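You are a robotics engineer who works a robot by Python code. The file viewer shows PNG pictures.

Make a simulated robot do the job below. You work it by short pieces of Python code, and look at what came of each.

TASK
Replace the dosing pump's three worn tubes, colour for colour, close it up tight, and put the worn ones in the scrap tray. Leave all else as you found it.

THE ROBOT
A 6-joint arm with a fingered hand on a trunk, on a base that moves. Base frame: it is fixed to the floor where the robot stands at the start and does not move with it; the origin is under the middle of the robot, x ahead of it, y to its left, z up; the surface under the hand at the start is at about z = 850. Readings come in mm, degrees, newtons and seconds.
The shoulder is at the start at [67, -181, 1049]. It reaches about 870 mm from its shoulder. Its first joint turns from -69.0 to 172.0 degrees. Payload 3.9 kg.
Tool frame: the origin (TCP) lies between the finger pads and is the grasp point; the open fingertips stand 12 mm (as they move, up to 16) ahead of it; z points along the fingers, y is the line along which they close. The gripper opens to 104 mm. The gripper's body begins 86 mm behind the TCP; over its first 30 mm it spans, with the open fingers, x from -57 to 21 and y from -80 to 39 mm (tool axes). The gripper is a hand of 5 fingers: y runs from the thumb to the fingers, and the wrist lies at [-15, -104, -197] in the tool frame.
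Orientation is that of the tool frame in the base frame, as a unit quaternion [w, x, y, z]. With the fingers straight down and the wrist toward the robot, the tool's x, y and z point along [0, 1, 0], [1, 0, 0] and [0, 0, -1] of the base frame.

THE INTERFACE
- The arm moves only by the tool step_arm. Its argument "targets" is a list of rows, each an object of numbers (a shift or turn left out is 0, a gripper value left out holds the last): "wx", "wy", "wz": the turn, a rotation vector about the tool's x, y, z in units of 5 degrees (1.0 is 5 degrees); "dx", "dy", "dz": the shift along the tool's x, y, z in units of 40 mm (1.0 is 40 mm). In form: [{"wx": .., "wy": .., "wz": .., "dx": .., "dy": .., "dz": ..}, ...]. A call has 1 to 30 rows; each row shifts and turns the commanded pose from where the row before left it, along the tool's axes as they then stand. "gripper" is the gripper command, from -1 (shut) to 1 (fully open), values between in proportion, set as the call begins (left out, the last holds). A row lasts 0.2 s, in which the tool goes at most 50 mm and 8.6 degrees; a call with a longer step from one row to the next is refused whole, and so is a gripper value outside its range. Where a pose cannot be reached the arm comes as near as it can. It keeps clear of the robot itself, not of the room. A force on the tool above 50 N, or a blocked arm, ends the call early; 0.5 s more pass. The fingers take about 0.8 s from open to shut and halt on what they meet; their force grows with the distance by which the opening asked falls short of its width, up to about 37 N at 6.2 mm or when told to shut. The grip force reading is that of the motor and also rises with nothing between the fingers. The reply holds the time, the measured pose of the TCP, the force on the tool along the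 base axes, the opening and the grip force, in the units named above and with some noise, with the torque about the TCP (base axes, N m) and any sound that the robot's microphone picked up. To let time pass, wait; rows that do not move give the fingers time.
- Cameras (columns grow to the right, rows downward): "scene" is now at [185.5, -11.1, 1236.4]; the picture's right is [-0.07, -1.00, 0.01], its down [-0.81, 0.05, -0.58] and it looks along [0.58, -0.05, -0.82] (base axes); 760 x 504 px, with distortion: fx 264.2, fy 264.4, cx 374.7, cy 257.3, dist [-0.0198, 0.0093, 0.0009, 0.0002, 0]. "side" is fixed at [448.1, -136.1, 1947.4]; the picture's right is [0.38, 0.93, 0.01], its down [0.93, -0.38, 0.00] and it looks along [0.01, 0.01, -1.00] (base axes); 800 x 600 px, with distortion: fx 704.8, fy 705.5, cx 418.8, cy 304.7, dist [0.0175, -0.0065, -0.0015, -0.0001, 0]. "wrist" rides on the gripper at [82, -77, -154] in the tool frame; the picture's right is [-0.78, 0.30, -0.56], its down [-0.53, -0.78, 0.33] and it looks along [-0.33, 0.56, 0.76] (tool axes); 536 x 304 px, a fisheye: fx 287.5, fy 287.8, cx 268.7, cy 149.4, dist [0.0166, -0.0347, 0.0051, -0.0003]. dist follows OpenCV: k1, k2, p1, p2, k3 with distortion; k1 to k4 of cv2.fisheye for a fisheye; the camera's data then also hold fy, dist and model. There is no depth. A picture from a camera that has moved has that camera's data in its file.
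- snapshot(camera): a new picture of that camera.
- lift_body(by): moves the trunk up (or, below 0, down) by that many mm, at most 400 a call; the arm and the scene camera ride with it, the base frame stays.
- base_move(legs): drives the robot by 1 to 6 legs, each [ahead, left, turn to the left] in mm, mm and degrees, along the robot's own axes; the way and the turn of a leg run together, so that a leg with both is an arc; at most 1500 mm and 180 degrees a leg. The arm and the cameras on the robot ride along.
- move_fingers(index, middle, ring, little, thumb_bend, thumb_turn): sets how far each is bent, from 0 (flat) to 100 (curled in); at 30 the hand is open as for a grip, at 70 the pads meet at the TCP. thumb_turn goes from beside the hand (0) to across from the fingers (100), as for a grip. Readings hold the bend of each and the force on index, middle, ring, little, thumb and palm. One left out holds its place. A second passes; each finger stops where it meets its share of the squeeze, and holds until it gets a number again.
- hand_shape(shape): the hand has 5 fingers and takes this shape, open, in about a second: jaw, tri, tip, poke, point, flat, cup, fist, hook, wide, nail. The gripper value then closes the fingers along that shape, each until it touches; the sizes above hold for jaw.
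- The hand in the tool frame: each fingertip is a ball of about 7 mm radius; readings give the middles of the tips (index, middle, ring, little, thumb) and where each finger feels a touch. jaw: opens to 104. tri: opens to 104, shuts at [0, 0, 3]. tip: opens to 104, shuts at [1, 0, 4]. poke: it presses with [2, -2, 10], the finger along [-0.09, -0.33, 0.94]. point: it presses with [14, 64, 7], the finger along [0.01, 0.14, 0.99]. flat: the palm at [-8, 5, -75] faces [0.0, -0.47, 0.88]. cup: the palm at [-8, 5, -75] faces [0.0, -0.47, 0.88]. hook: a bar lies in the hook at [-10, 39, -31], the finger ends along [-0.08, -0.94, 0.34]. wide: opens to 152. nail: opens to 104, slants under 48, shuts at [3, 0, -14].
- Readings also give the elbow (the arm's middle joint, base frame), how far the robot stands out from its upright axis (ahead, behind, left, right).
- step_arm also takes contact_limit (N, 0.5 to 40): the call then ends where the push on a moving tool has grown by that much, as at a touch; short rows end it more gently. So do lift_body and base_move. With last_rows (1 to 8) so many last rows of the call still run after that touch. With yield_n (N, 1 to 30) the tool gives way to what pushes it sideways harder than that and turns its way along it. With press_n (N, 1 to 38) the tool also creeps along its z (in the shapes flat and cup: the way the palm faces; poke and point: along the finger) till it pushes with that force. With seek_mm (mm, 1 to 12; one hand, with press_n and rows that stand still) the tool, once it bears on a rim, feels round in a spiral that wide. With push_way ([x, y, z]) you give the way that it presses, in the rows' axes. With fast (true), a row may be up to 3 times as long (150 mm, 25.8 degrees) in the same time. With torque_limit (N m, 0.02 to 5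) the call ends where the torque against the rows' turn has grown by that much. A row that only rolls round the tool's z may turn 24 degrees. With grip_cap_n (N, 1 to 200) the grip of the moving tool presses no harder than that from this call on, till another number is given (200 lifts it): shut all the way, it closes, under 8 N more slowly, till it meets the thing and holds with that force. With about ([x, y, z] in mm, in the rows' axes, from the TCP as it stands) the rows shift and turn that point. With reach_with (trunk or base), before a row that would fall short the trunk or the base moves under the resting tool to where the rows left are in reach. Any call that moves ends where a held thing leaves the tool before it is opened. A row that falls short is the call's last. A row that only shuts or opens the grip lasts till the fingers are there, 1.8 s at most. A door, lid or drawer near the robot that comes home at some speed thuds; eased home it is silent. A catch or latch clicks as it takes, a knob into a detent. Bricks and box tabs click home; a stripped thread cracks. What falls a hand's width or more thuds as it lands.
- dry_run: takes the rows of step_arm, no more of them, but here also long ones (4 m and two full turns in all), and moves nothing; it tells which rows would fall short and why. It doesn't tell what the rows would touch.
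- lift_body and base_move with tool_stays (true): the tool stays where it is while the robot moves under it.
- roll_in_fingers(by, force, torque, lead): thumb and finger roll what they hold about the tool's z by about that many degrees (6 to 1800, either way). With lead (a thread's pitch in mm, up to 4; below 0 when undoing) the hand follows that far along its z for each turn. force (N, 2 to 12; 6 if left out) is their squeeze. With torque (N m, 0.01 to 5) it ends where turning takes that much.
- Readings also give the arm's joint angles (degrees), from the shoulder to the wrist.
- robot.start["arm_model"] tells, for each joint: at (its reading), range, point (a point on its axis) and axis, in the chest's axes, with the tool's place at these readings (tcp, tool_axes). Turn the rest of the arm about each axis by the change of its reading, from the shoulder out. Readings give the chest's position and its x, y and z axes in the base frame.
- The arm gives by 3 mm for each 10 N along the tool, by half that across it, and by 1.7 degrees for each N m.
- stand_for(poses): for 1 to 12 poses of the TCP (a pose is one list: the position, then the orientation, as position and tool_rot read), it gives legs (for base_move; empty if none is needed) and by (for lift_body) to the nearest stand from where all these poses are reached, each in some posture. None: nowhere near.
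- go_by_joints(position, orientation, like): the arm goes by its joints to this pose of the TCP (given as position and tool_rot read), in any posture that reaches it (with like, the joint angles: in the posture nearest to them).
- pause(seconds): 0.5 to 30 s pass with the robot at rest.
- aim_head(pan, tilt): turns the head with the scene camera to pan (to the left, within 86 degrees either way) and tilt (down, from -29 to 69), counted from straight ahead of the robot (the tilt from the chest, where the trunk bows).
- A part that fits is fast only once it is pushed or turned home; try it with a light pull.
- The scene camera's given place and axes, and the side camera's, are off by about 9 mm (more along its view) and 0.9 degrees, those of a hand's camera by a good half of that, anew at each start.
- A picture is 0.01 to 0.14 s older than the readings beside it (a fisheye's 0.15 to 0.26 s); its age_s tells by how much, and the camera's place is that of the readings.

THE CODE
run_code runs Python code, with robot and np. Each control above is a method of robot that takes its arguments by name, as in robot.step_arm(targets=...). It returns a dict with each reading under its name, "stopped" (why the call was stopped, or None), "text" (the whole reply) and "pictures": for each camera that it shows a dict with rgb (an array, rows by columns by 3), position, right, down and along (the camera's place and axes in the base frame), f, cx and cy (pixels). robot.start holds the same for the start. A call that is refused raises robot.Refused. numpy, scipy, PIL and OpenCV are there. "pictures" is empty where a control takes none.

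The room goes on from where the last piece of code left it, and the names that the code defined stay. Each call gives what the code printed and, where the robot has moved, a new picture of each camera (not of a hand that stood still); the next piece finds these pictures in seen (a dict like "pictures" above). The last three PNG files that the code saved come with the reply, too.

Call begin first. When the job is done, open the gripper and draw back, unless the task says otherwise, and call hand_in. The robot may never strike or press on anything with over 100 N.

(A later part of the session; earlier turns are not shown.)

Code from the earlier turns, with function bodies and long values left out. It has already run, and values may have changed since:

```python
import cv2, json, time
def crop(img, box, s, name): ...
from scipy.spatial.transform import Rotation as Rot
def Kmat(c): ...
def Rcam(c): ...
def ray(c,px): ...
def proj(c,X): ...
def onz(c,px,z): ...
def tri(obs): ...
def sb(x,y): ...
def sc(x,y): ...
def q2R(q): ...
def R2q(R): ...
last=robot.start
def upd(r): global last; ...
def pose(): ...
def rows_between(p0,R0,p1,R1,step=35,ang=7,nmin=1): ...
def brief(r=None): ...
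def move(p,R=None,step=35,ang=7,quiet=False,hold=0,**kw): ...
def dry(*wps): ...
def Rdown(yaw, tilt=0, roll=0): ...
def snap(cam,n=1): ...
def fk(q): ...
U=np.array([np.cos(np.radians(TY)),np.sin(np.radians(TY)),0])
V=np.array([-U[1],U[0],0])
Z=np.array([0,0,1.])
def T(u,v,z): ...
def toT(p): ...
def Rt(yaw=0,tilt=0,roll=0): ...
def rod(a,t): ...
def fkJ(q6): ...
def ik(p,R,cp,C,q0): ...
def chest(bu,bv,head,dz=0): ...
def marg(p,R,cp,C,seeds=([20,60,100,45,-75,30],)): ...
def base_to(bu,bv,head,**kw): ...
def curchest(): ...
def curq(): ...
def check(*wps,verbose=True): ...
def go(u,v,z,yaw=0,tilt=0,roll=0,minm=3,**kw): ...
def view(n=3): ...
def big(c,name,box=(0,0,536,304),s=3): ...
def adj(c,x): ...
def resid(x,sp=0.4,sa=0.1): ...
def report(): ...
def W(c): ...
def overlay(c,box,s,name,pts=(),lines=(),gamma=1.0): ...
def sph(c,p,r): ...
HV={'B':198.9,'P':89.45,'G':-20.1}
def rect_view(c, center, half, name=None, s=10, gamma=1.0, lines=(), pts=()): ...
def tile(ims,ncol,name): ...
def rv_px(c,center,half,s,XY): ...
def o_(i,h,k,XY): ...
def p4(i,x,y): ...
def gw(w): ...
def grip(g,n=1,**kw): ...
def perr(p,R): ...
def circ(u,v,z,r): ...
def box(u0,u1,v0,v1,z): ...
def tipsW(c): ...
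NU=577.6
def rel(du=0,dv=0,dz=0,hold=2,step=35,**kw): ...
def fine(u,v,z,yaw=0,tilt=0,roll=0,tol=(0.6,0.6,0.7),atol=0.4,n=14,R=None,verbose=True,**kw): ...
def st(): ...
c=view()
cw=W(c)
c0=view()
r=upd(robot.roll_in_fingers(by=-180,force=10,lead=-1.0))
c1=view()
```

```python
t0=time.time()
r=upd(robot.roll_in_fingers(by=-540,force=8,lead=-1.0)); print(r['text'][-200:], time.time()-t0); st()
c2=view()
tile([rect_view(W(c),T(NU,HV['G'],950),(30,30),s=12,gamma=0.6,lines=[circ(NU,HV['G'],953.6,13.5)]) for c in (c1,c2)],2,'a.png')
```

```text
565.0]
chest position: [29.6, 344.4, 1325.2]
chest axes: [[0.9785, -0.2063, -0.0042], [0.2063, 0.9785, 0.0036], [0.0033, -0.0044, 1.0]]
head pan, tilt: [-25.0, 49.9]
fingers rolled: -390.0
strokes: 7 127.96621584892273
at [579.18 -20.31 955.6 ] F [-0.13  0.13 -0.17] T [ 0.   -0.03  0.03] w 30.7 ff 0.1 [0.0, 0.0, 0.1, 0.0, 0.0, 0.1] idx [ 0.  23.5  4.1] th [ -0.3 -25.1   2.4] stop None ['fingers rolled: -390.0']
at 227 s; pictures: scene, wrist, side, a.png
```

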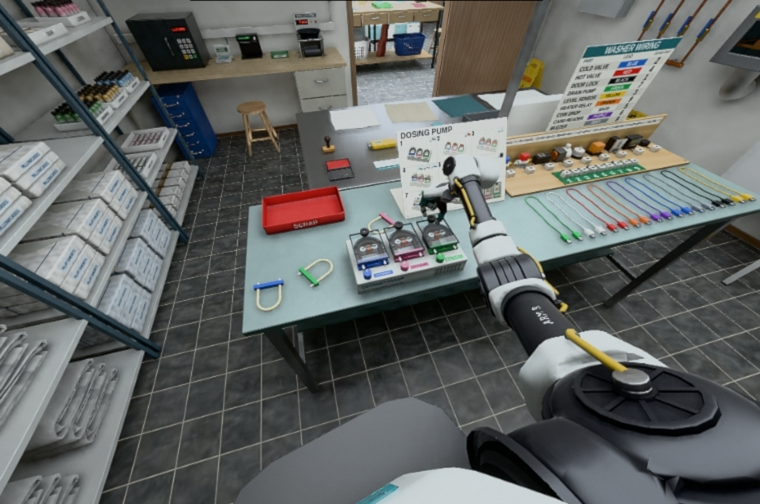

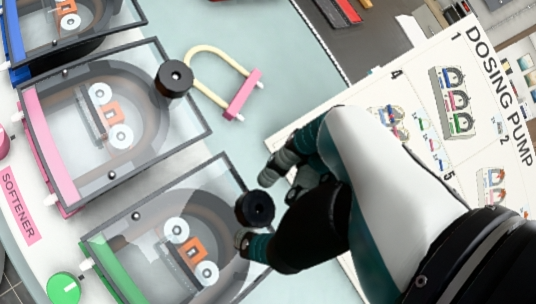

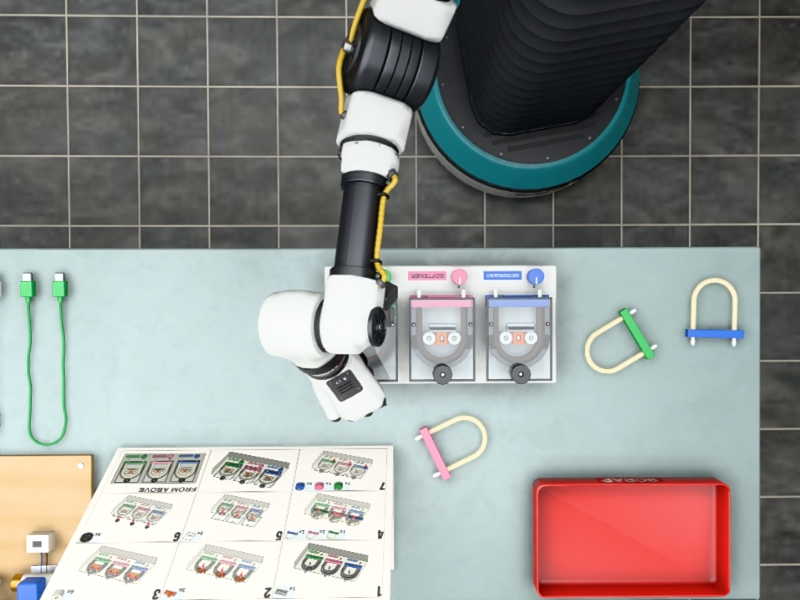

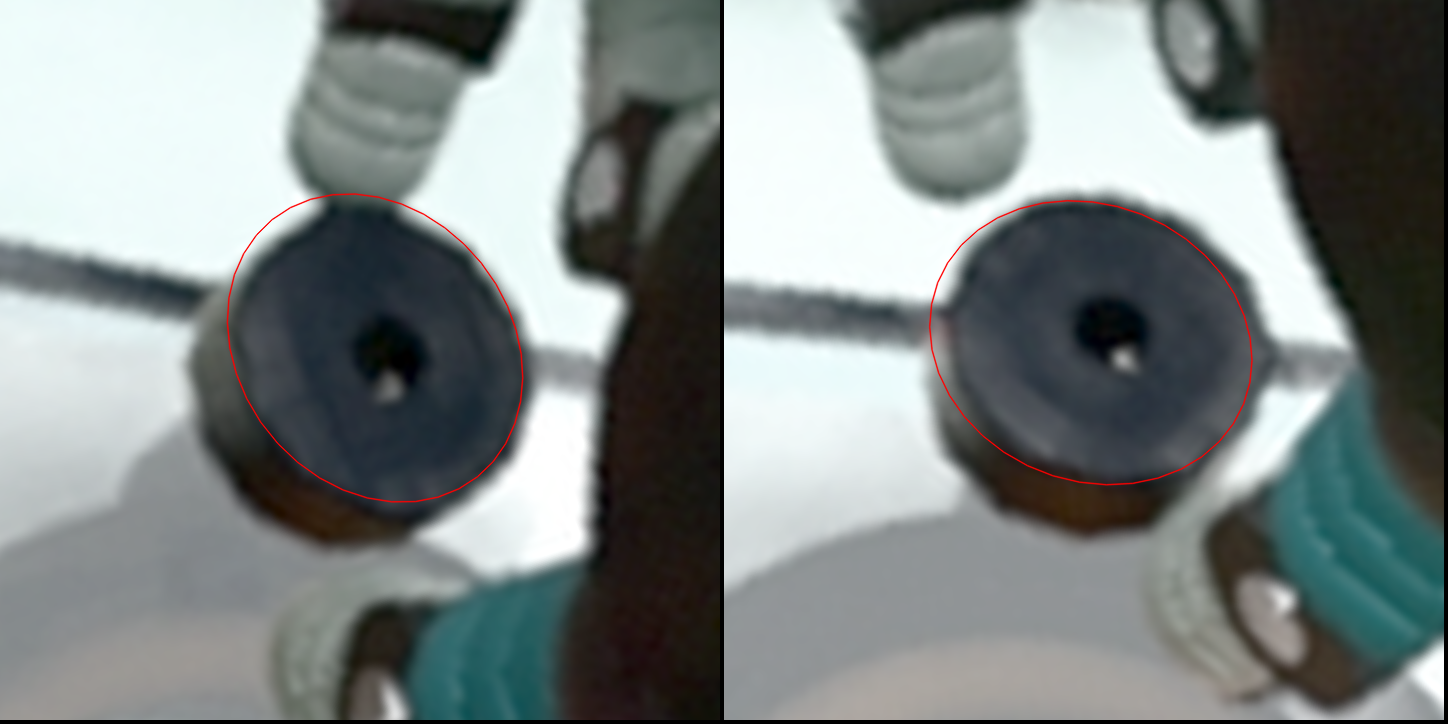

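```python
print(r['text']); print({k:v for k,v in r.items() if k not in last})
def yawnow():
    y=pose()[1][:,1]; return np.degrees(np.arctan2(y@V,y@U))
print(yawnow())
grip(gw(38))
fine(577.4,-20.5,955.0)
r=upd(robot.roll_in_fingers(by=-360,force=8,lead=-1.5)); print(r['text'][-120:]); st(); print(yawnow())
c3=view()
tile([rect_view(W(c),T(NU,HV['G'],950),(30,30),s=12,gamma=0.6,lines=[circ(NU,HV['G'],953.6,13.5)]) for c in (c1,c3)],2,'a.png')
```

```text
time: 226.0
position: [529.4, -235.8, 955.6]
tool_rot: [-0.006, 0.664, 0.747, -0.009]
force: [0.1, 2.1, -0.9]
mean force: [-0.07, 0.17, -0.17]
torque: [-0.01, -0.03, 0.03]
gripper_width: 30.7
finger_force: 0.1
shape: tip
bend: [56.0, 93.0, 95.0, 97.0, 59.0, 100.0]
finger forces: [0.0, 0.0, 0.1, 0.0, 0.0, 0.1]
fingertips: [[0.0, 23.5, 4.1], [-8.8, -3.8, -47.1], [-25.4, -6.1, -56.0], [-35.3, -7.7, -61.3], [-0.3, -25.1, 2.4]]
joint angles: [40.5, 32.5, 0.0, 59.9, 45.1, -73.9, -35.4]
elbow: [194.7, -52.8, 1134.0]
trunk travel left (down, up): [-429.0, 28.0]
robot x, y, heading: [56.9, 343.9, -11.7]
stands out: [630.0, 297.0, 285.0, 565.0]
chest position: [29.6, 344.4, 1325.2]
chest axes: [[0.9785, -0.2063, -0.0042], [0.2063, 0.9785, 0.0036], [0.0033, -0.0044, 1.0]]
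head pan, tilt: [-25.0, 49.9]
fingers rolled: -390.0
strokes: 7
{'fingers rolled': -390.0, 'strokes': 7}
28.731084062789193
fine 9 at [577.44 -20.8  955.1 ] err [-0.04  0.3  -0.1 ] [-0.13  0.22 -0.08] F [-0.19  0.04 -0.13] None
0042], [0.2063, 0.9785, 0.0036], [0.0033, -0.0044, 1.0]]
head pan, tilt: [-25.0, 49.9]
fingers rolled: -340.0
strokes: 8
at [578.96 -19.76 954.6 ] F [-0.24  0.31 -0.39] T [0.02 0.02 0.02] w 32.6 ff 0.1 [0.0, 0.1, 0.0, 0.0, 0.0, 0.0] idx [ 0.2 22.2  3.9] th [ -0.3 -23.2   1.2] stop None ['fingers rolled: -340.0']
29.789755795952896
at 311 s; pictures: scene, wrist, side, a.png
```

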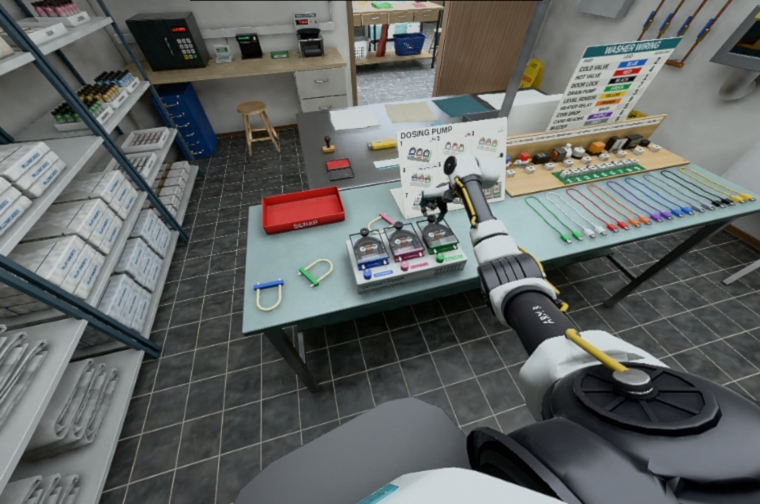

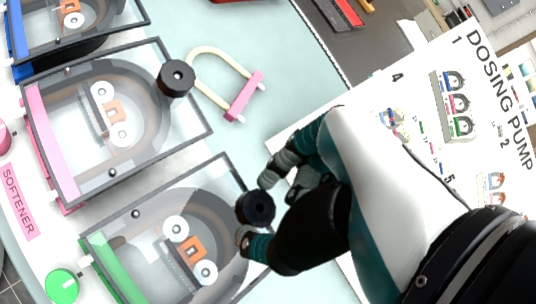

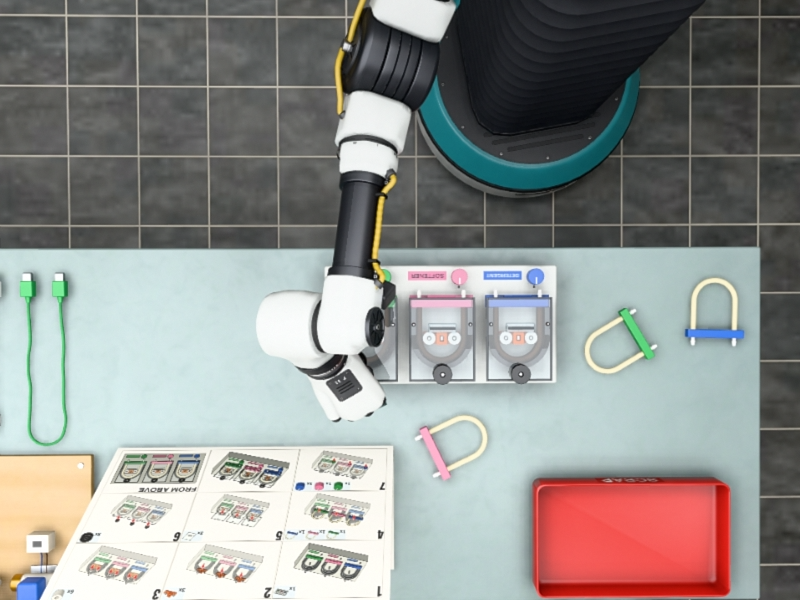

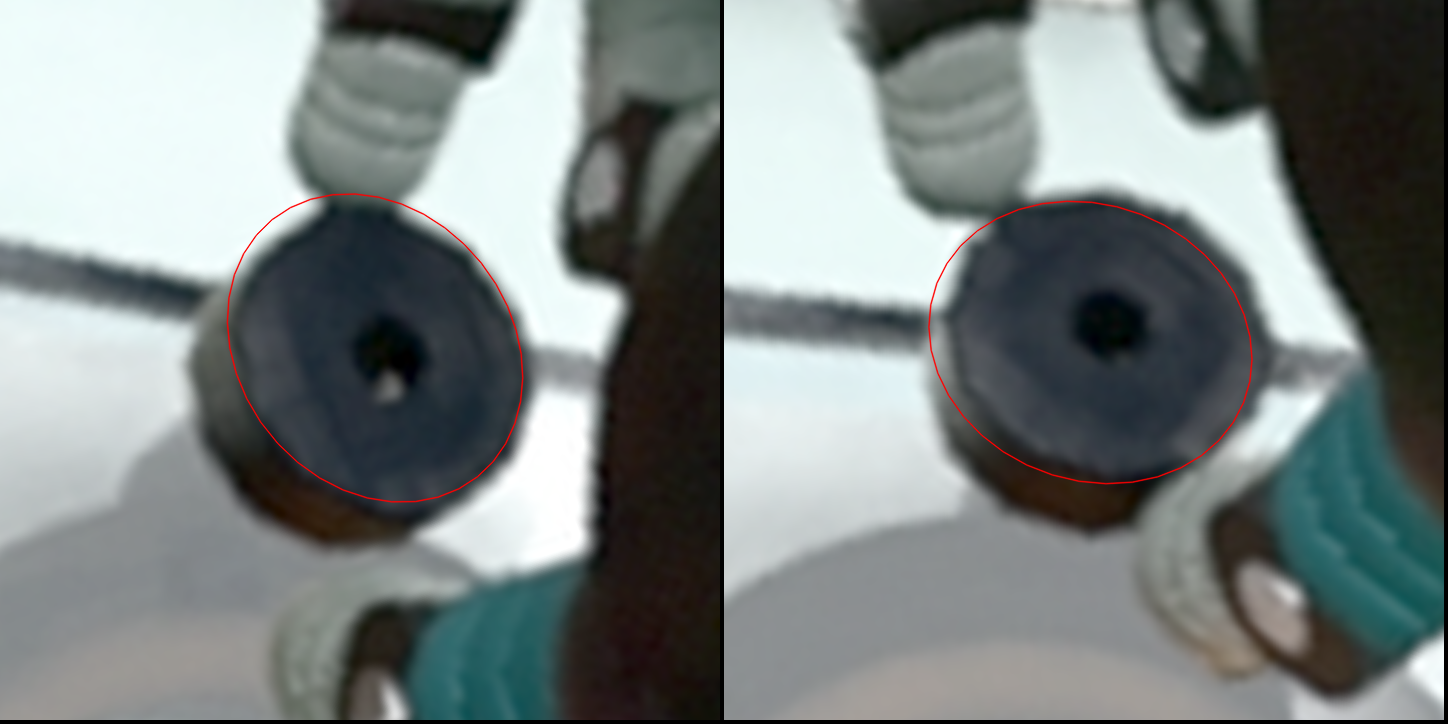

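```python
def ortho(c,u0,u1,v0,v1,z,s=4):
    us=u1-(np.arange(int((u1-u0)*s))+.5)/s; vs=v1-(np.arange(int((v1-v0)*s))+.5)/s
    G=us[:,None,None]*U+vs[None,:,None]*V+z*Z
    q=proj(c,G.reshape(-1,3)).reshape(len(us),len(vs),2).astype(np.float32)
    return cv2.remap(np.asarray(c['rgb']),q[...,0],q[...,1],cv2.INTER_CUBIC)
def darkline(c,pts,nrm,half=4):
    # centre of a dark line across direction nrm, near the 3D points pts
    ts=np.linspace(-half,half,81); G=np.array(pts)[:,None,:]+ts[None,:,None]*nrm
    q=proj(c,G.reshape(-1,3)).reshape(len(pts),len(ts),2).astype(np.float32)
    g=cv2.remap(np.asarray(c['rgb']).astype(np.float32).mean(2),q[...,0],q[...,1],cv2.INTER_CUBIC).mean(0)
    k=g.argmin(); a=(g[:10].mean()+g[k])/2; b=(g[-10:].mean()+g[k])/2
    i=k
    while i>0 and g[i]<a: i-=1
    j=k
    while j<80 and g[j]<b: j+=1
    return (ts[i]+ts[j])/2
def hole(c,u,v,z):
    im=ortho(c,u-8,u+8,v-8,v+8,z,10).astype(np.float32).mean(2); im=cv2.GaussianBlur(im,(0,0),3)
    m=(im<(im.min()+np.median(im))/2).astype(np.uint8); n,lab,stt,cen=cv2.connectedComponentsWithStats(m); k=1+stt[1:,4].argmax()
    pts=np.argwhere(lab==k)[:,::-1].astype(np.int32); hl=cv2.convexHull(pts); M=cv2.moments(hl)
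    return u+8-(M['m01']/M['m00']+.5)/10, v+8-(M['m10']/M['m00']+.5)/10
for c in (c0,c1,c2,c3):
    cw=W(c); du=darkline(cw,[T(587.5,v,939) for v in np.linspace(2,20,10)],U); dv=darkline(cw,[T(u,25.3,939) for u in np.linspace(560,582,10)],V)
    hu,hv=hole(cw,577.6,-20.1,953.6); o=toT(cw['position']); d=(np.array([577.6,-20.1,953.6])-o); d=d[:2]/-d[2]
    off=np.array([hu-du-577.6,hv-dv+20.1]); print('frame',round(du,2),round(dv,2),'hole off',off,'rise',off@d/(d@d),d)
```

```text
frame -1.75 0.2 hole off [ 0.67 -0.69] rise 1.4007445733391932 [ 0.48 -0.49]
frame -1.6 -0.1 hole off [ 1.08 -0.91] rise 2.0634704118529377 [ 0.47 -0.49]
frame -0.95 -0.7 hole off [ 2.14 -0.87] rise 3.5488308503492245 [ 0.62 -0.21]
frame -1.0 -0.85 hole off [ 2.42 -0.67] rise 3.8373175047208785 [ 0.63 -0.19]
at 311 s; pictures: none, as the robot has not moved
```

```python
grip(gw(38))
fine(577.4,-20.5,955.5)
r=grip(-1,4,grip_cap_n=8); st()
for i in range(4):
    r=rel(0,0,1.2,hold=3); st()
    if toT(r['mean force'])[2]<-3: break
```

```text
fine 10 at [577.07 -20.95 955.3 ] err [0.33 0.45 0.2 ] [-0.1   0.06  0.02] F [-0.06  0.22 -0.25] None
at [577.31 -20.75 955.2 ] F [0.24 0.2  0.32] T [ 0.   -0.03  0.  ] w 26.1 ff 6.3 [5.5, 0.1, 0.1, 0.0, 4.6, 0.0] idx [ 0.1 18.2  3.8] th [  0.4 -20.4   2.7] stop None ['touch: [[-0.6, 14.1, 4.3], -, -, -, [-0.5, -14.1, 2.5]]']
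at [578.48 -21.78 954.7 ] F [ 0.26  1.14 -1.3 ] T [-0.03 -0.01  0.02] w 25.1 ff 8.0 [6.8, 0.0, 0.0, 0.0, 6.3, 0.0] idx [ 0.1 18.2  3.8] th [  0.1 -20.3   2.9] stop None ['touch: [[0.2, 12.4, 4.7], -, -, -, [-1.3, -14.0, 3.6]]']
at [578.3  -21.32 956.4 ] F [-0.63  1.22 -3.5 ] T [-0.02  0.07 -0.04] w 24.2 ff 7.8 [5.9, 0.0, 0.1, 0.1, 6.6, 0.0] idx [ 0.1 18.2  3.8] th [  1.5 -19.9   2.7] stop None ['touch: [[-0.4, 13.0, 3.7], -, -, -, [-0.2, -14.8, 3.7]]']
at 323 s; pictures: scene, wrist, side
```

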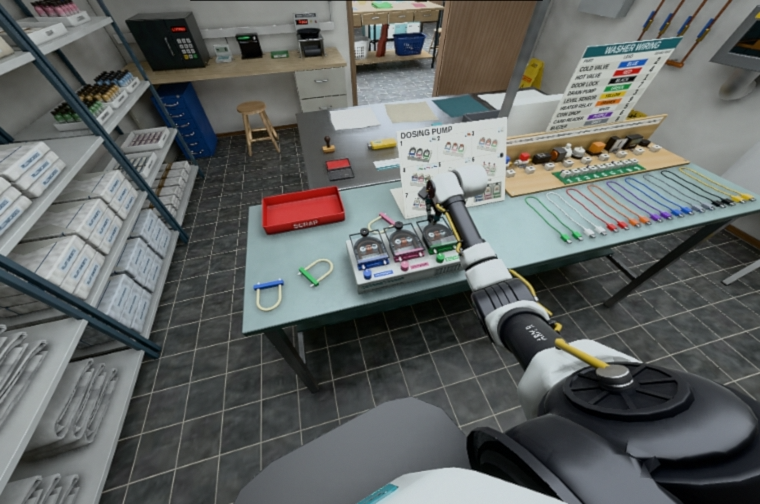

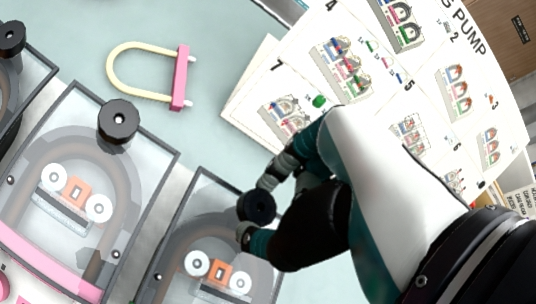

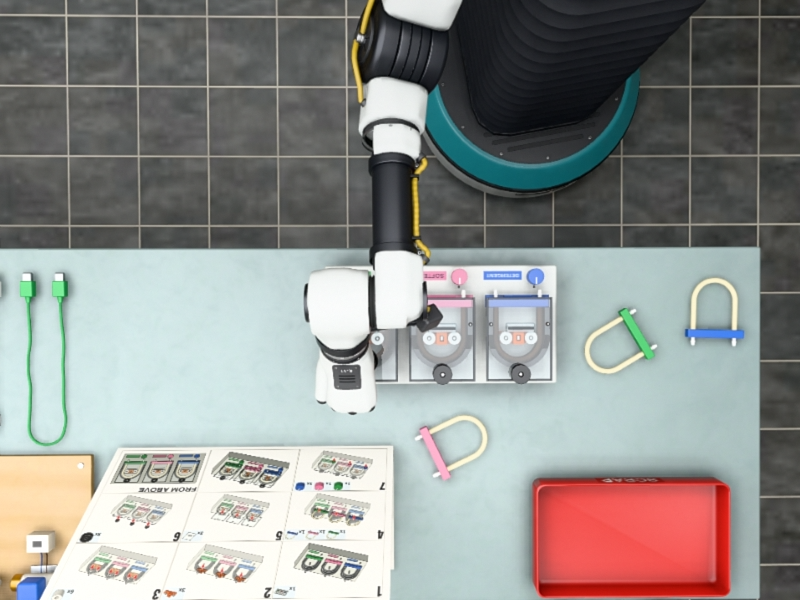

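```python
def rise(c,h):
    cw=W(c); v0=HV[h]; du=darkline(cw,[T(587.5,v0+v,939) for v in np.linspace(22,40,10)],U); dv=darkline(cw,[T(u,v0+45.5,939) for u in np.linspace(560,582,10)],V)
    hu,hv=hole(cw,577.6+1.5,v0-1.5,953.6); o=toT(cw['position']); d=(np.array([577.6,v0,953.6])-o); d=d[:2]/-d[2]
    off=np.array([hu-du-577.6,hv-dv-v0]); return round(float(off@d/(d@d)),2), off
rel(0,0,-1.5); grip(gw(38)); c4=view(); print(rise(c0,'G'),rise(c4,'G'))
fine(577.4,-20.5,955.5)
t0=time.time()
r=upd(robot.roll_in_fingers(by=-1080,force=6,lead=-1.0)); print(r['text'][-120:],time.time()-t0); st(); print(yawnow())
c5=view(); print(rise(c5,'G'))
tile([rect_view(W(c),T(NU,HV['G'],950),(30,30),s=12,gamma=0.6,lines=[circ(NU,HV['G'],953.6,13.5)]) for c in (c4,c5)],2,'a.png')
```

```text
(1.31, array([ 0.66, -0.61])) (4.37, array([ 2.42, -1.77]))
fine 9 at [577.01 -20.01 955.6 ] err [ 0.39 -0.49 -0.1 ] [-0.16 -0.03 -0.14] F [-0.19 -0.02 -0.08] None
0041], [0.2063, 0.9785, 0.0036], [0.0033, -0.0044, 1.0]]
head pan, tilt: [-25.0, 49.9]
fingers rolled: -390.0
strokes: 7 129.83103394508362
at [578.57 -19.05 957.4 ] F [ 0.32 -0.41 -0.44] T [-0.04  0.01  0.  ] w 31.7 ff 0.1 [0.0, 0.0, 0.1, 0.1, 0.1, 0.1] idx [ 0.6 23.9  3.6] th [ -0.6 -22.7   2.8] stop None ['fingers rolled: -390.0']
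29.857360271375434
(4.84, array([ 3.16, -0.8 ]))
at 400 s; pictures: scene, wrist, side, a.png
```

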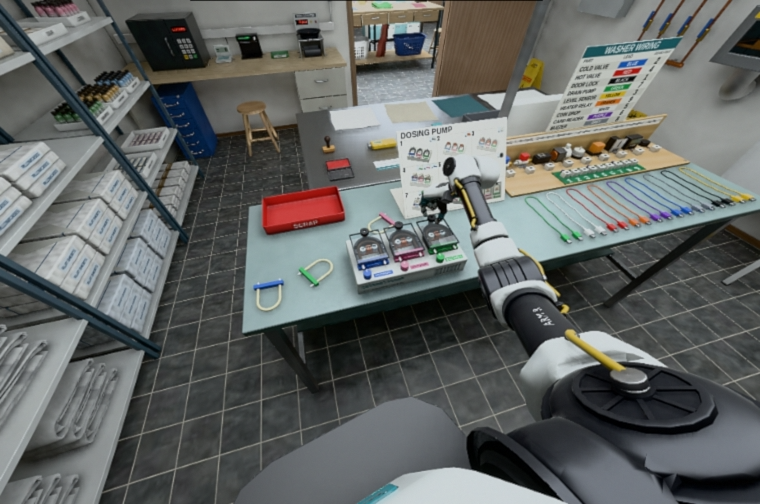

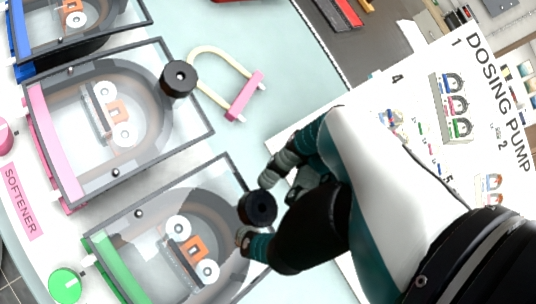

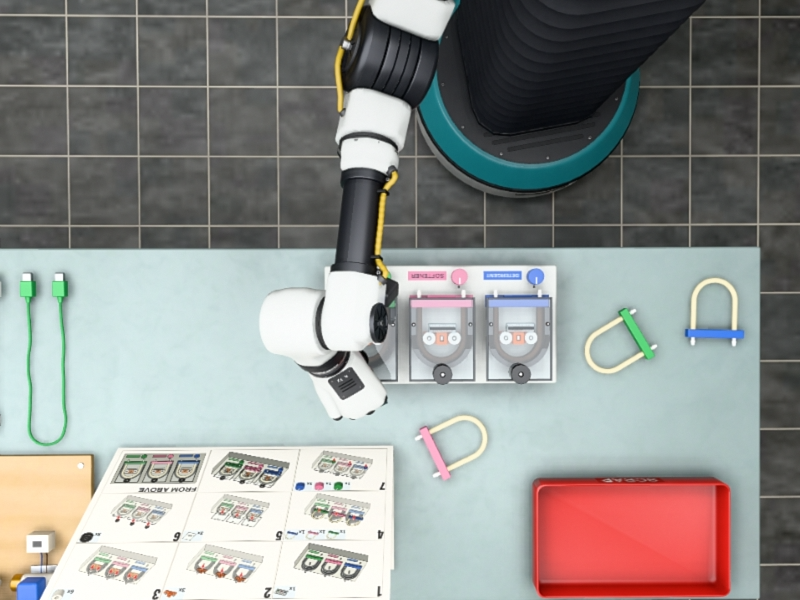

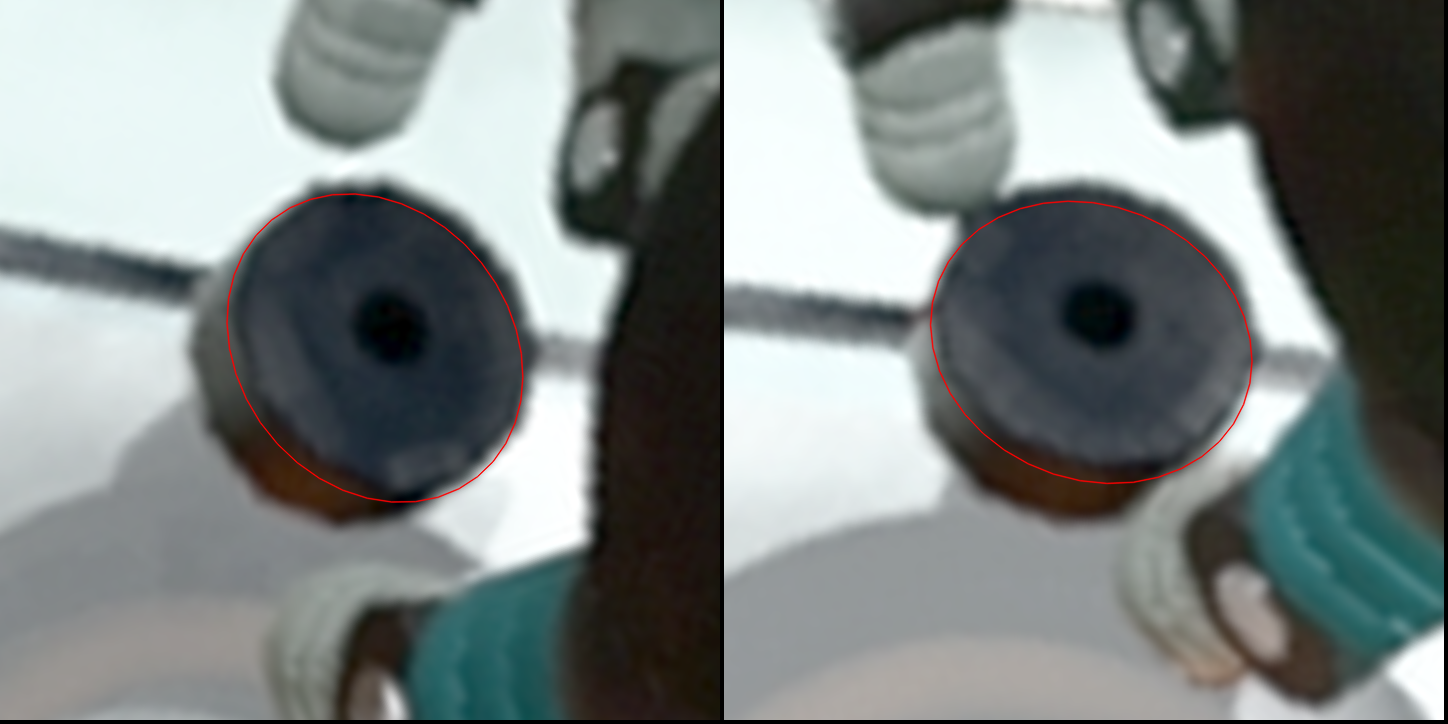

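```python
TURN={'G':1300/360,'P':0,'B':0}
NC={'G':(577.4,-20.5),'P':(577.4,89.1),'B':(577.4,198.5)}
def undo_once(h,force=6):
    grip(gw(38))
    fine(*NC[h],953.3+TURN[h],tol=(0.7,0.7,0.8),n=8,verbose=False)
    r=upd(robot.roll_in_fingers(by=-1080,force=force,lead=-1.0)); TURN[h]+=-r['fingers rolled']/360
    print(h,'turns',round(TURN[h],2),r['text'].split('head pan')[1][20:].replace('\n','; ')); st()
    return r['stopped'] is not None or r['finger_force']>1
for k in range(2):
    if undo_once('G'): break
    c=view(1); print(rise(c,'G'))
```

```text
G turns 4.36 ]; fingers rolled: -270.0; strokes: 5; stopped: it has come off its thread and is still held
at [578.81 -21.   961.6 ] F [-0.8   0.65  1.5 ] T [ 0.01 -0.02  0.  ] w 19.9 ff 6.3 [5.6, 0.0, 0.1, 0.1, 5.6, 0.0] idx [ 0.5 17.   4.3] th [  0.1 -19.    2.6] stop it has come off its thread and is still held ['touch: [[1.1, 13.1, 3.8], -, -, -, [-0.4, -13.2, 3.5]]', 'fingers rolled: -270.0']
at 448 s; pictures: scene, wrist, side
```

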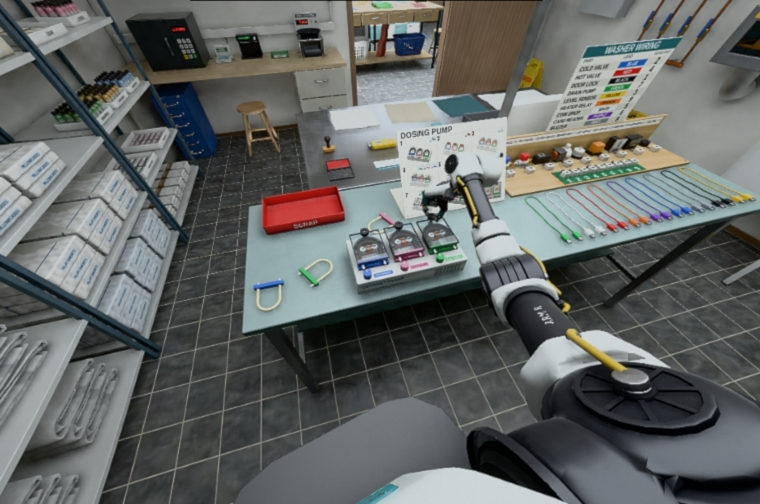

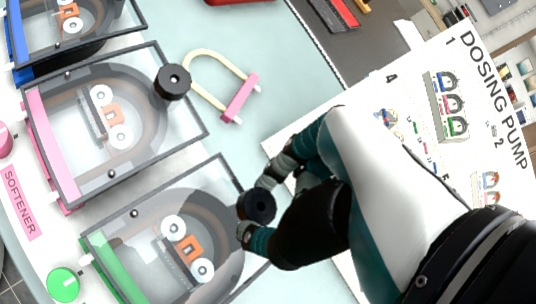

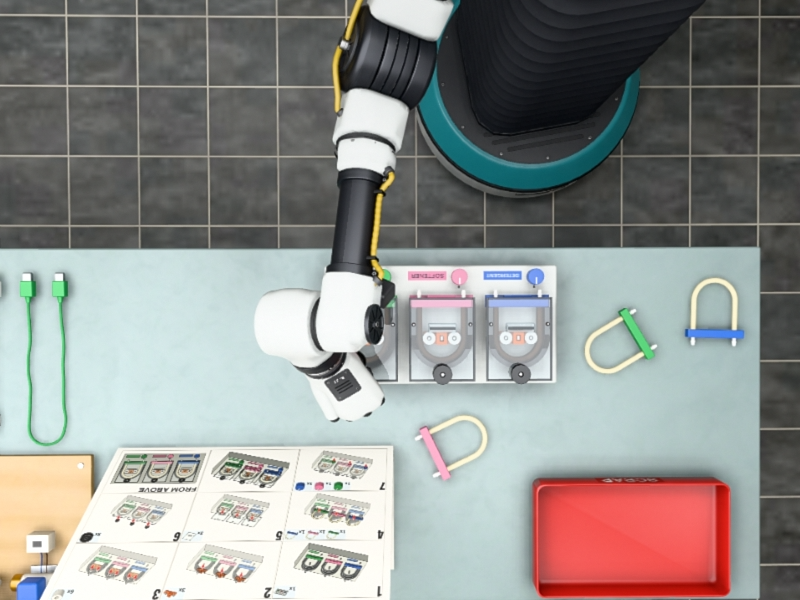

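```python
print(yawnow())
rel(0,0,6,step=2,contact_limit=4); st()
rel(0,0,24,step=6,contact_limit=4); st()
c=view(); cw=W(c); CG1=c
rect_view(cw,T(NU,HV['G'],965),(50,45),'a.png',s=10,gamma=0.6)
```

```text
29.378520711111015
at [578.48 -21.24 968.1 ] F [-0.3  -0.05  0.16] T [-0.    0.01  0.06] w 19.4 ff 8.8 [7.3, 0.0, 0.0, 0.1, 7.2, 0.0] idx [ 0.1 17.1  4.1] th [  0.1 -19.    2.6] stop None ['touch: [[0.5, 13.0, 3.9], -, -, -, [-0.4, -12.3, 2.4]]']
at [577.96 -20.48 992.9 ] F [-0.04 -0.01 -0.11] T [0.01 0.01 0.02] w 19.4 ff 8.5 [7.2, 0.0, 0.0, 0.1, 7.2, 0.0] idx [ 0.1 17.1  4.1] th [  0.1 -19.    2.6] stop None ['touch: [[-0.7, 13.1, 4.0], -, -, -, [-0.3, -13.1, 2.8]]']
at 451 s; pictures: scene, wrist, side, a.png
```

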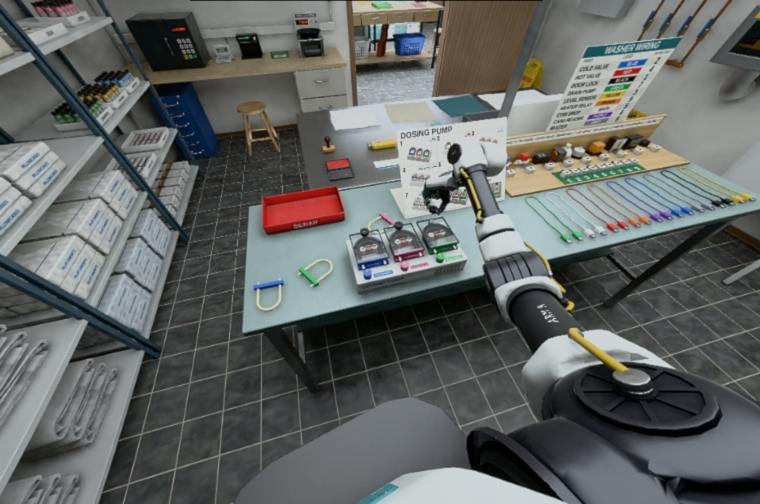

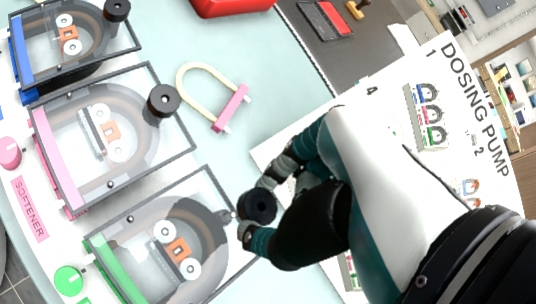

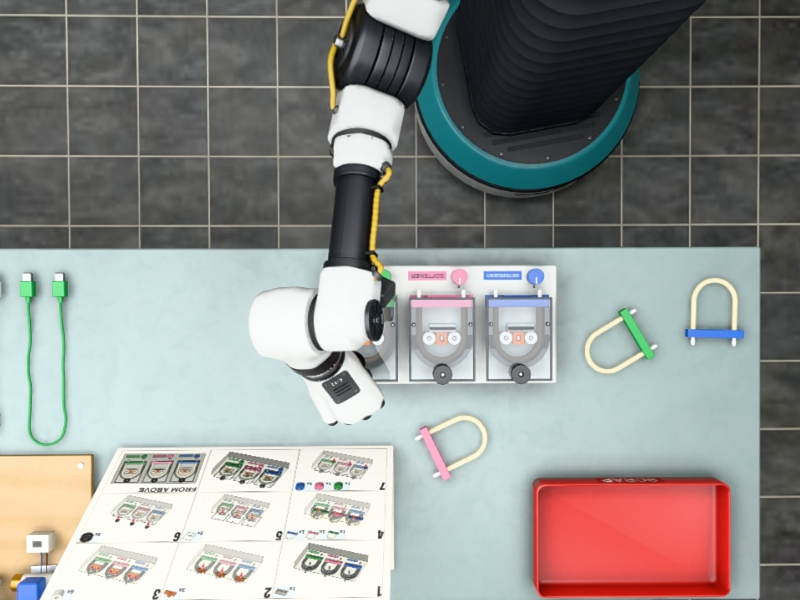

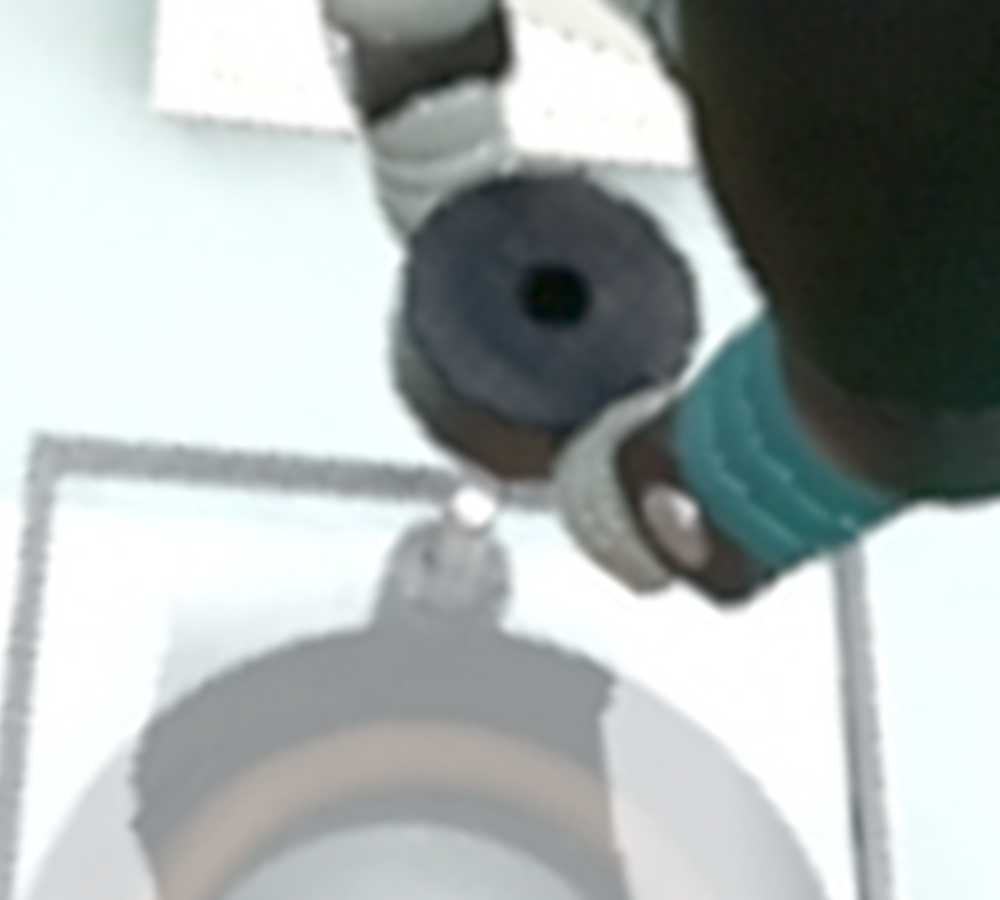

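```python
check((T(470,-135,1000),Rt(0)),(T(445,-135,865),Rt(0)),(T(550,-145,865),Rt(0)))
go(470,-135,990,0,quiet=True,step=25)
go(445,-135,900,0,quiet=True,step=25)
fine(445,-135,875,tol=(1,1,1),n=4); st()
r=rel(0,0,-16,step=2,contact_limit=2.5); st()
c=view(); st()
rect_view(W(c),T(445,-135,860),(50,45),'a.png',s=8,gamma=0.6)
```

```text
[ 470. -135. 1000.] [  0.51  66.04  92.79  56.9  -55.47  15.35] err 0.0 worst 38.7
[ 445. -135.  865.] [ -1.06  50.16  81.44  47.75 -46.37   4.72] err 0.0 worst 38.7
[ 550. -145.  865.] [ 37.45  36.73  40.01  42.25 -49.38 -23.03] err 0.1 worst 38.0
fine 3 at [ 445.05 -135.45  876.1 ] err [-0.05  0.45 -1.1 ] [-0.03  0.16 -0.14] F [ 0.03  0.   -0.18] None
at [ 445.05 -135.45  876.1 ] F [ 0.03  0.   -0.18] T [-0.02 -0.02 -0.03] w 21.9 ff 7.9 [7.1, 0.0, 0.0, 0.0, 7.0, 0.0] idx [ 0.5 16.2  4.5] th [ -0.2 -19.3   3. ] stop None ['touch: [[0.2, 12.5, 4.1], -, -, -, [0.0, -14.3, 2.8]]']
at [ 442.63 -135.34  862.9 ] F [-0.15  0.37  0.3 ] T [0.   0.02 0.03] w 22.1 ff 8.2 [7.1, 0.0, 0.1, 0.0, 7.4, 0.0] idx [ 0.5 16.2  4.5] th [ -0.2 -19.3   3. ] stop stopped in row 9: the force on the tool changed by as much as was asked; the commanded pose now lies on the row's line, as far along as the tool got ['touch: [[-0.4, 12.0, 3.9], -, -, -, [-0.2, -14.9, 3.9]]']
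at [ 442.59 -135.25  862.9 ] F [0.08 0.15 0.18] T [-0.01 -0.03  0.01] w 22.1 ff 7.8 [7.3, 0.0, 0.1, 0.0, 7.3, 0.1] idx [ 0.5 16.2  4.5] th [ -0.2 -19.3   3. ] stop None ['touch: [[-0.1, 11.7, 4.1], -, -, -, [-0.4, -13.8, 2.9]]']
at 461 s; pictures: scene, wrist, side, a.png
```

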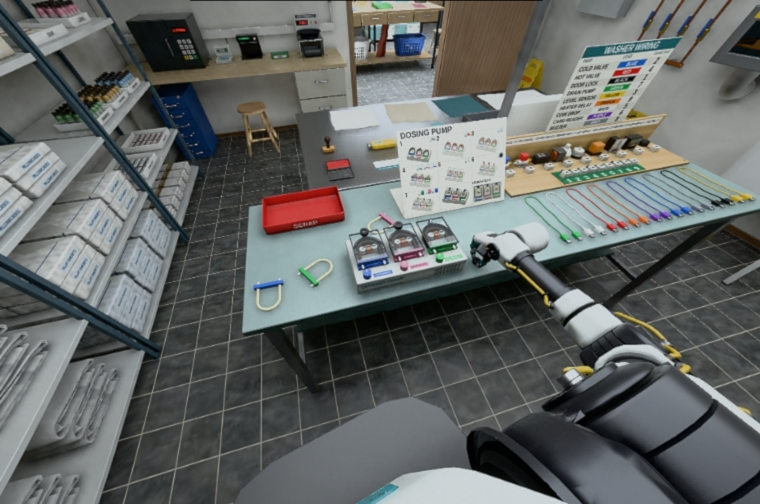

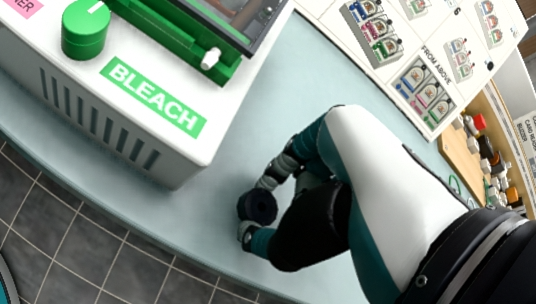

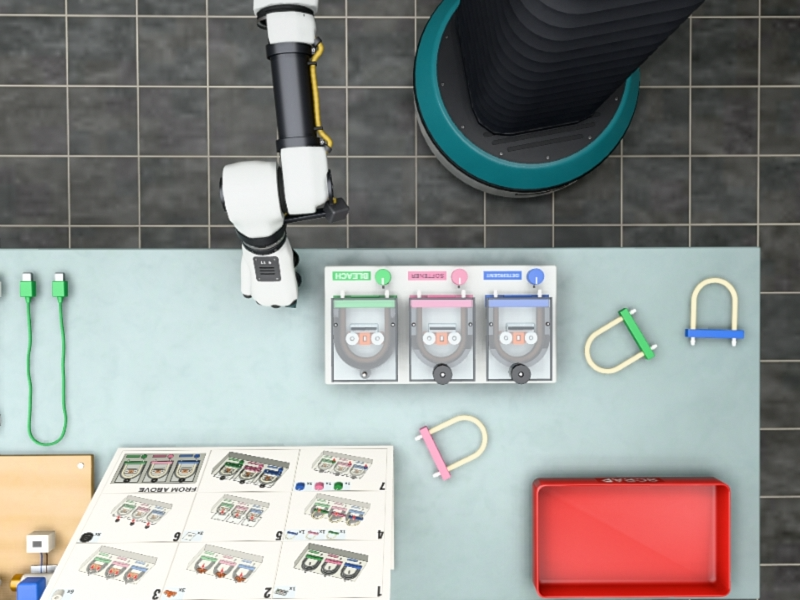

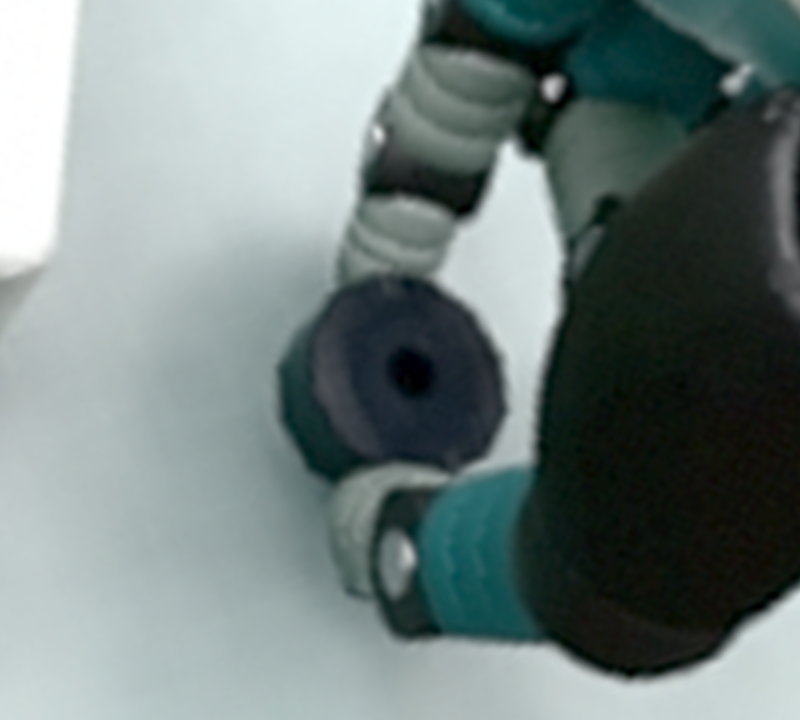

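```python
PARKN={'G':toT(pose()[0])}
grip(gw(40),2); st()
rel(0,0,30,step=10); c=view(); NV=[c]
go(460,-135,1000,quiet=True); c=view(); NV.append(c)
upd(robot.hand_shape(shape='tri')); grip(gw(30))
go(512.6,HV['G'],1000,quiet=True)
fine(512.6+0.4,HV['G']-0.3,972)
c=view(); cw=W(c); st()
tile([rect_view(W(NV[0]),T(442.6,-135.3,860),(35,35),s=8,gamma=0.7,lines=[circ(442.6,-135.3,864,13)]),
      rect_view(cw,T(512.6,HV['G'],954),(45,35),s=8,lines=[box(510.6,514.6,HV['G']-18,HV['G']+18,954.5)]+[sph(cw,tipsW(c)[k],7) for k in (0,1,4)])],2,'a.png')
```

```text
at [ 442.69 -135.21  862.9 ] F [-0.    0.01  0.02] T [ 0.02 -0.01  0.  ] w 40.2 ff 0.0 [0.1, 0.0, 0.0, 0.0, 0.0, 0.0] idx [-0.3 26.9  3.6] th [ -0.2 -29.    3.5] stop None []
fine 13 at [513.35 -19.41 971.2 ] err [-0.35 -0.99  0.8 ] [ 0.03 -0.16 -0.24] F [ 0.73 -0.26 -0.61] None
at [513.39 -19.5  971.2 ] F [-0.31  0.11 -0.03] T [-0.03  0.01 -0.02] w 31.6 ff 0.1 [0.0, 0.0, 0.0, 0.1, 0.0, 0.0] idx [ 9.6 21.2  4.5] th [ -0.4 -22.7   3.1] stop None []
at 480 s; pictures: scene, wrist, side, a.png
```

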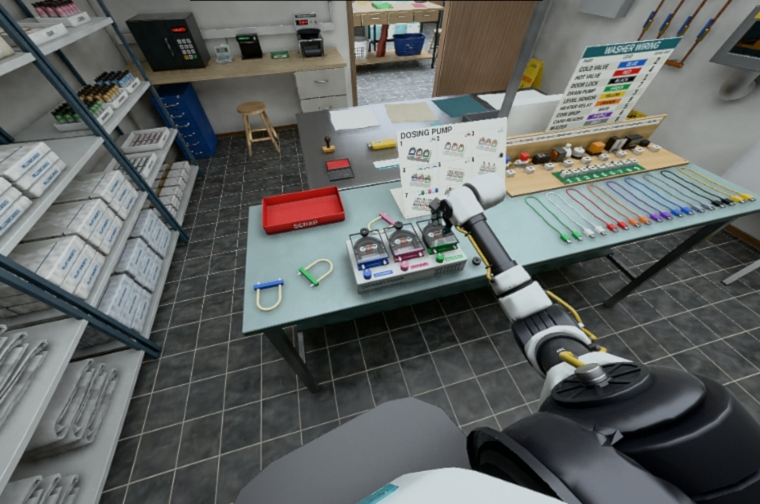

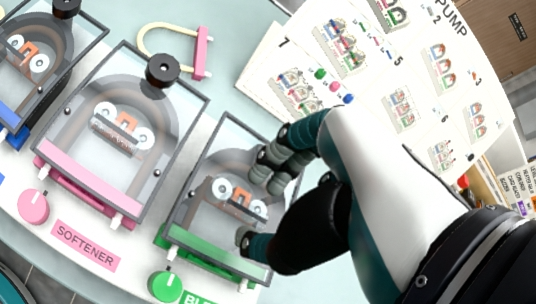

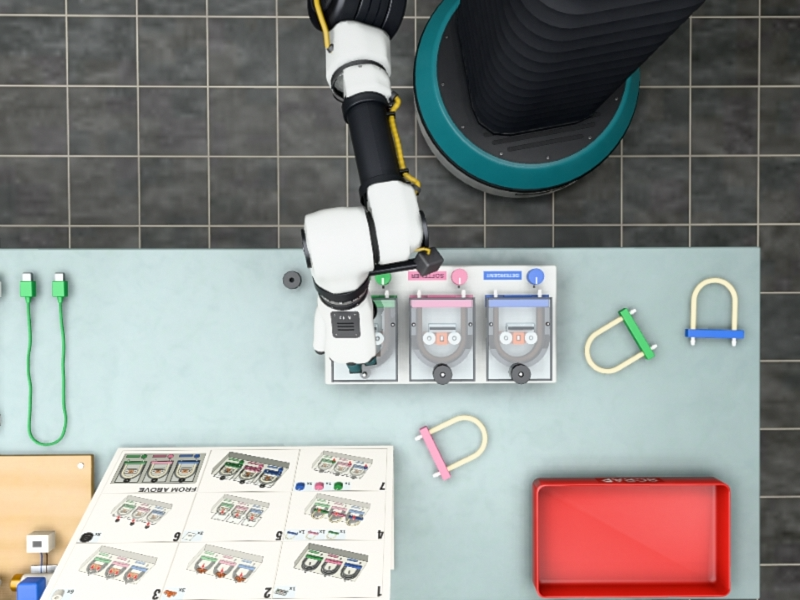

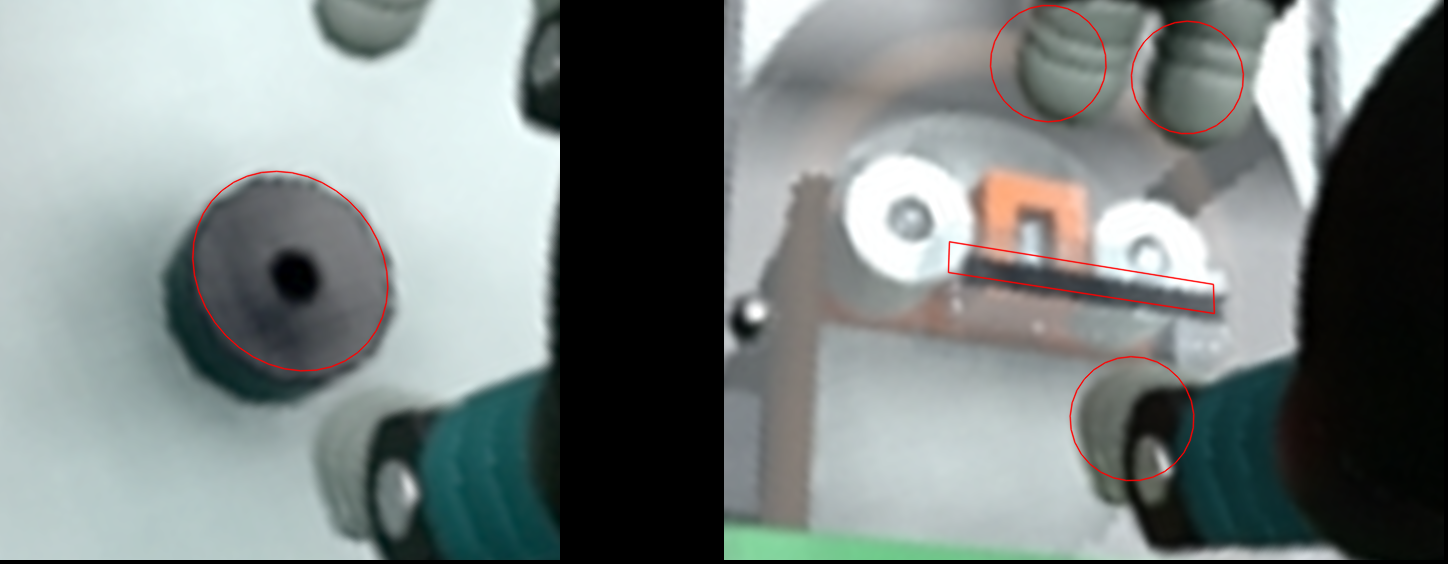

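```python
fine(512.6,HV['G']-0.5,953.8,contact_limit=4); st()
r=grip(-1,5,grip_cap_n=14); st(); print(r['fingertips']); print([l for l in r['text'].split('\n') if 'touch' in l])
c=view(); COVG=c; GRIPC={'G':pose()}
rect_view(W(c),T(520,HV['G'],945),(70,65),'a.png',s=8)
```

```text
fine 7 at [512.95 -20.54 953.5 ] err [-0.35 -0.06  0.3 ] [-0.22 -0.13 -0.08] F [-0.1   0.21  0.25] None
at [512.95 -20.54 953.5 ] F [-0.1   0.21  0.25] T [ 0.01  0.03 -0.02] w 31.6 ff 0.1 [0.1, 0.0, 0.0, 0.1, 0.0, 0.0] idx [ 9.6 21.2  4.5] th [ -0.4 -22.7   3.1] stop None []
at [512.09 -20.03 954.5 ] F [ 1.29 -0.04  0.4 ] T [ 0.02 -0.02  0.03] w 9.3 ff 14.0 [6.3, 7.8, 0.0, 0.0, 11.5, 0.0] idx [ 8.6 11.   4.7] th [  0.2 -12.6   1.9] stop None ['touch: [[8.4, 7.5, 3.3], [-9.4, 7.5, 4.1], -, -, [0.2, -7.8, 1.8]]']
[[8.6, 11.0, 4.7], [-9.0, 11.3, 4.4], [-24.8, -6.6, -63.3], [-35.9, -7.1, -68.9], [0.2, -12.6, 1.9]]
['touch: [[8.4, 7.5, 3.3], [-9.4, 7.5, 4.1], -, -, [0.2, -7.8, 1.8]]']
at 490 s; pictures: scene, wrist, side, a.png
```

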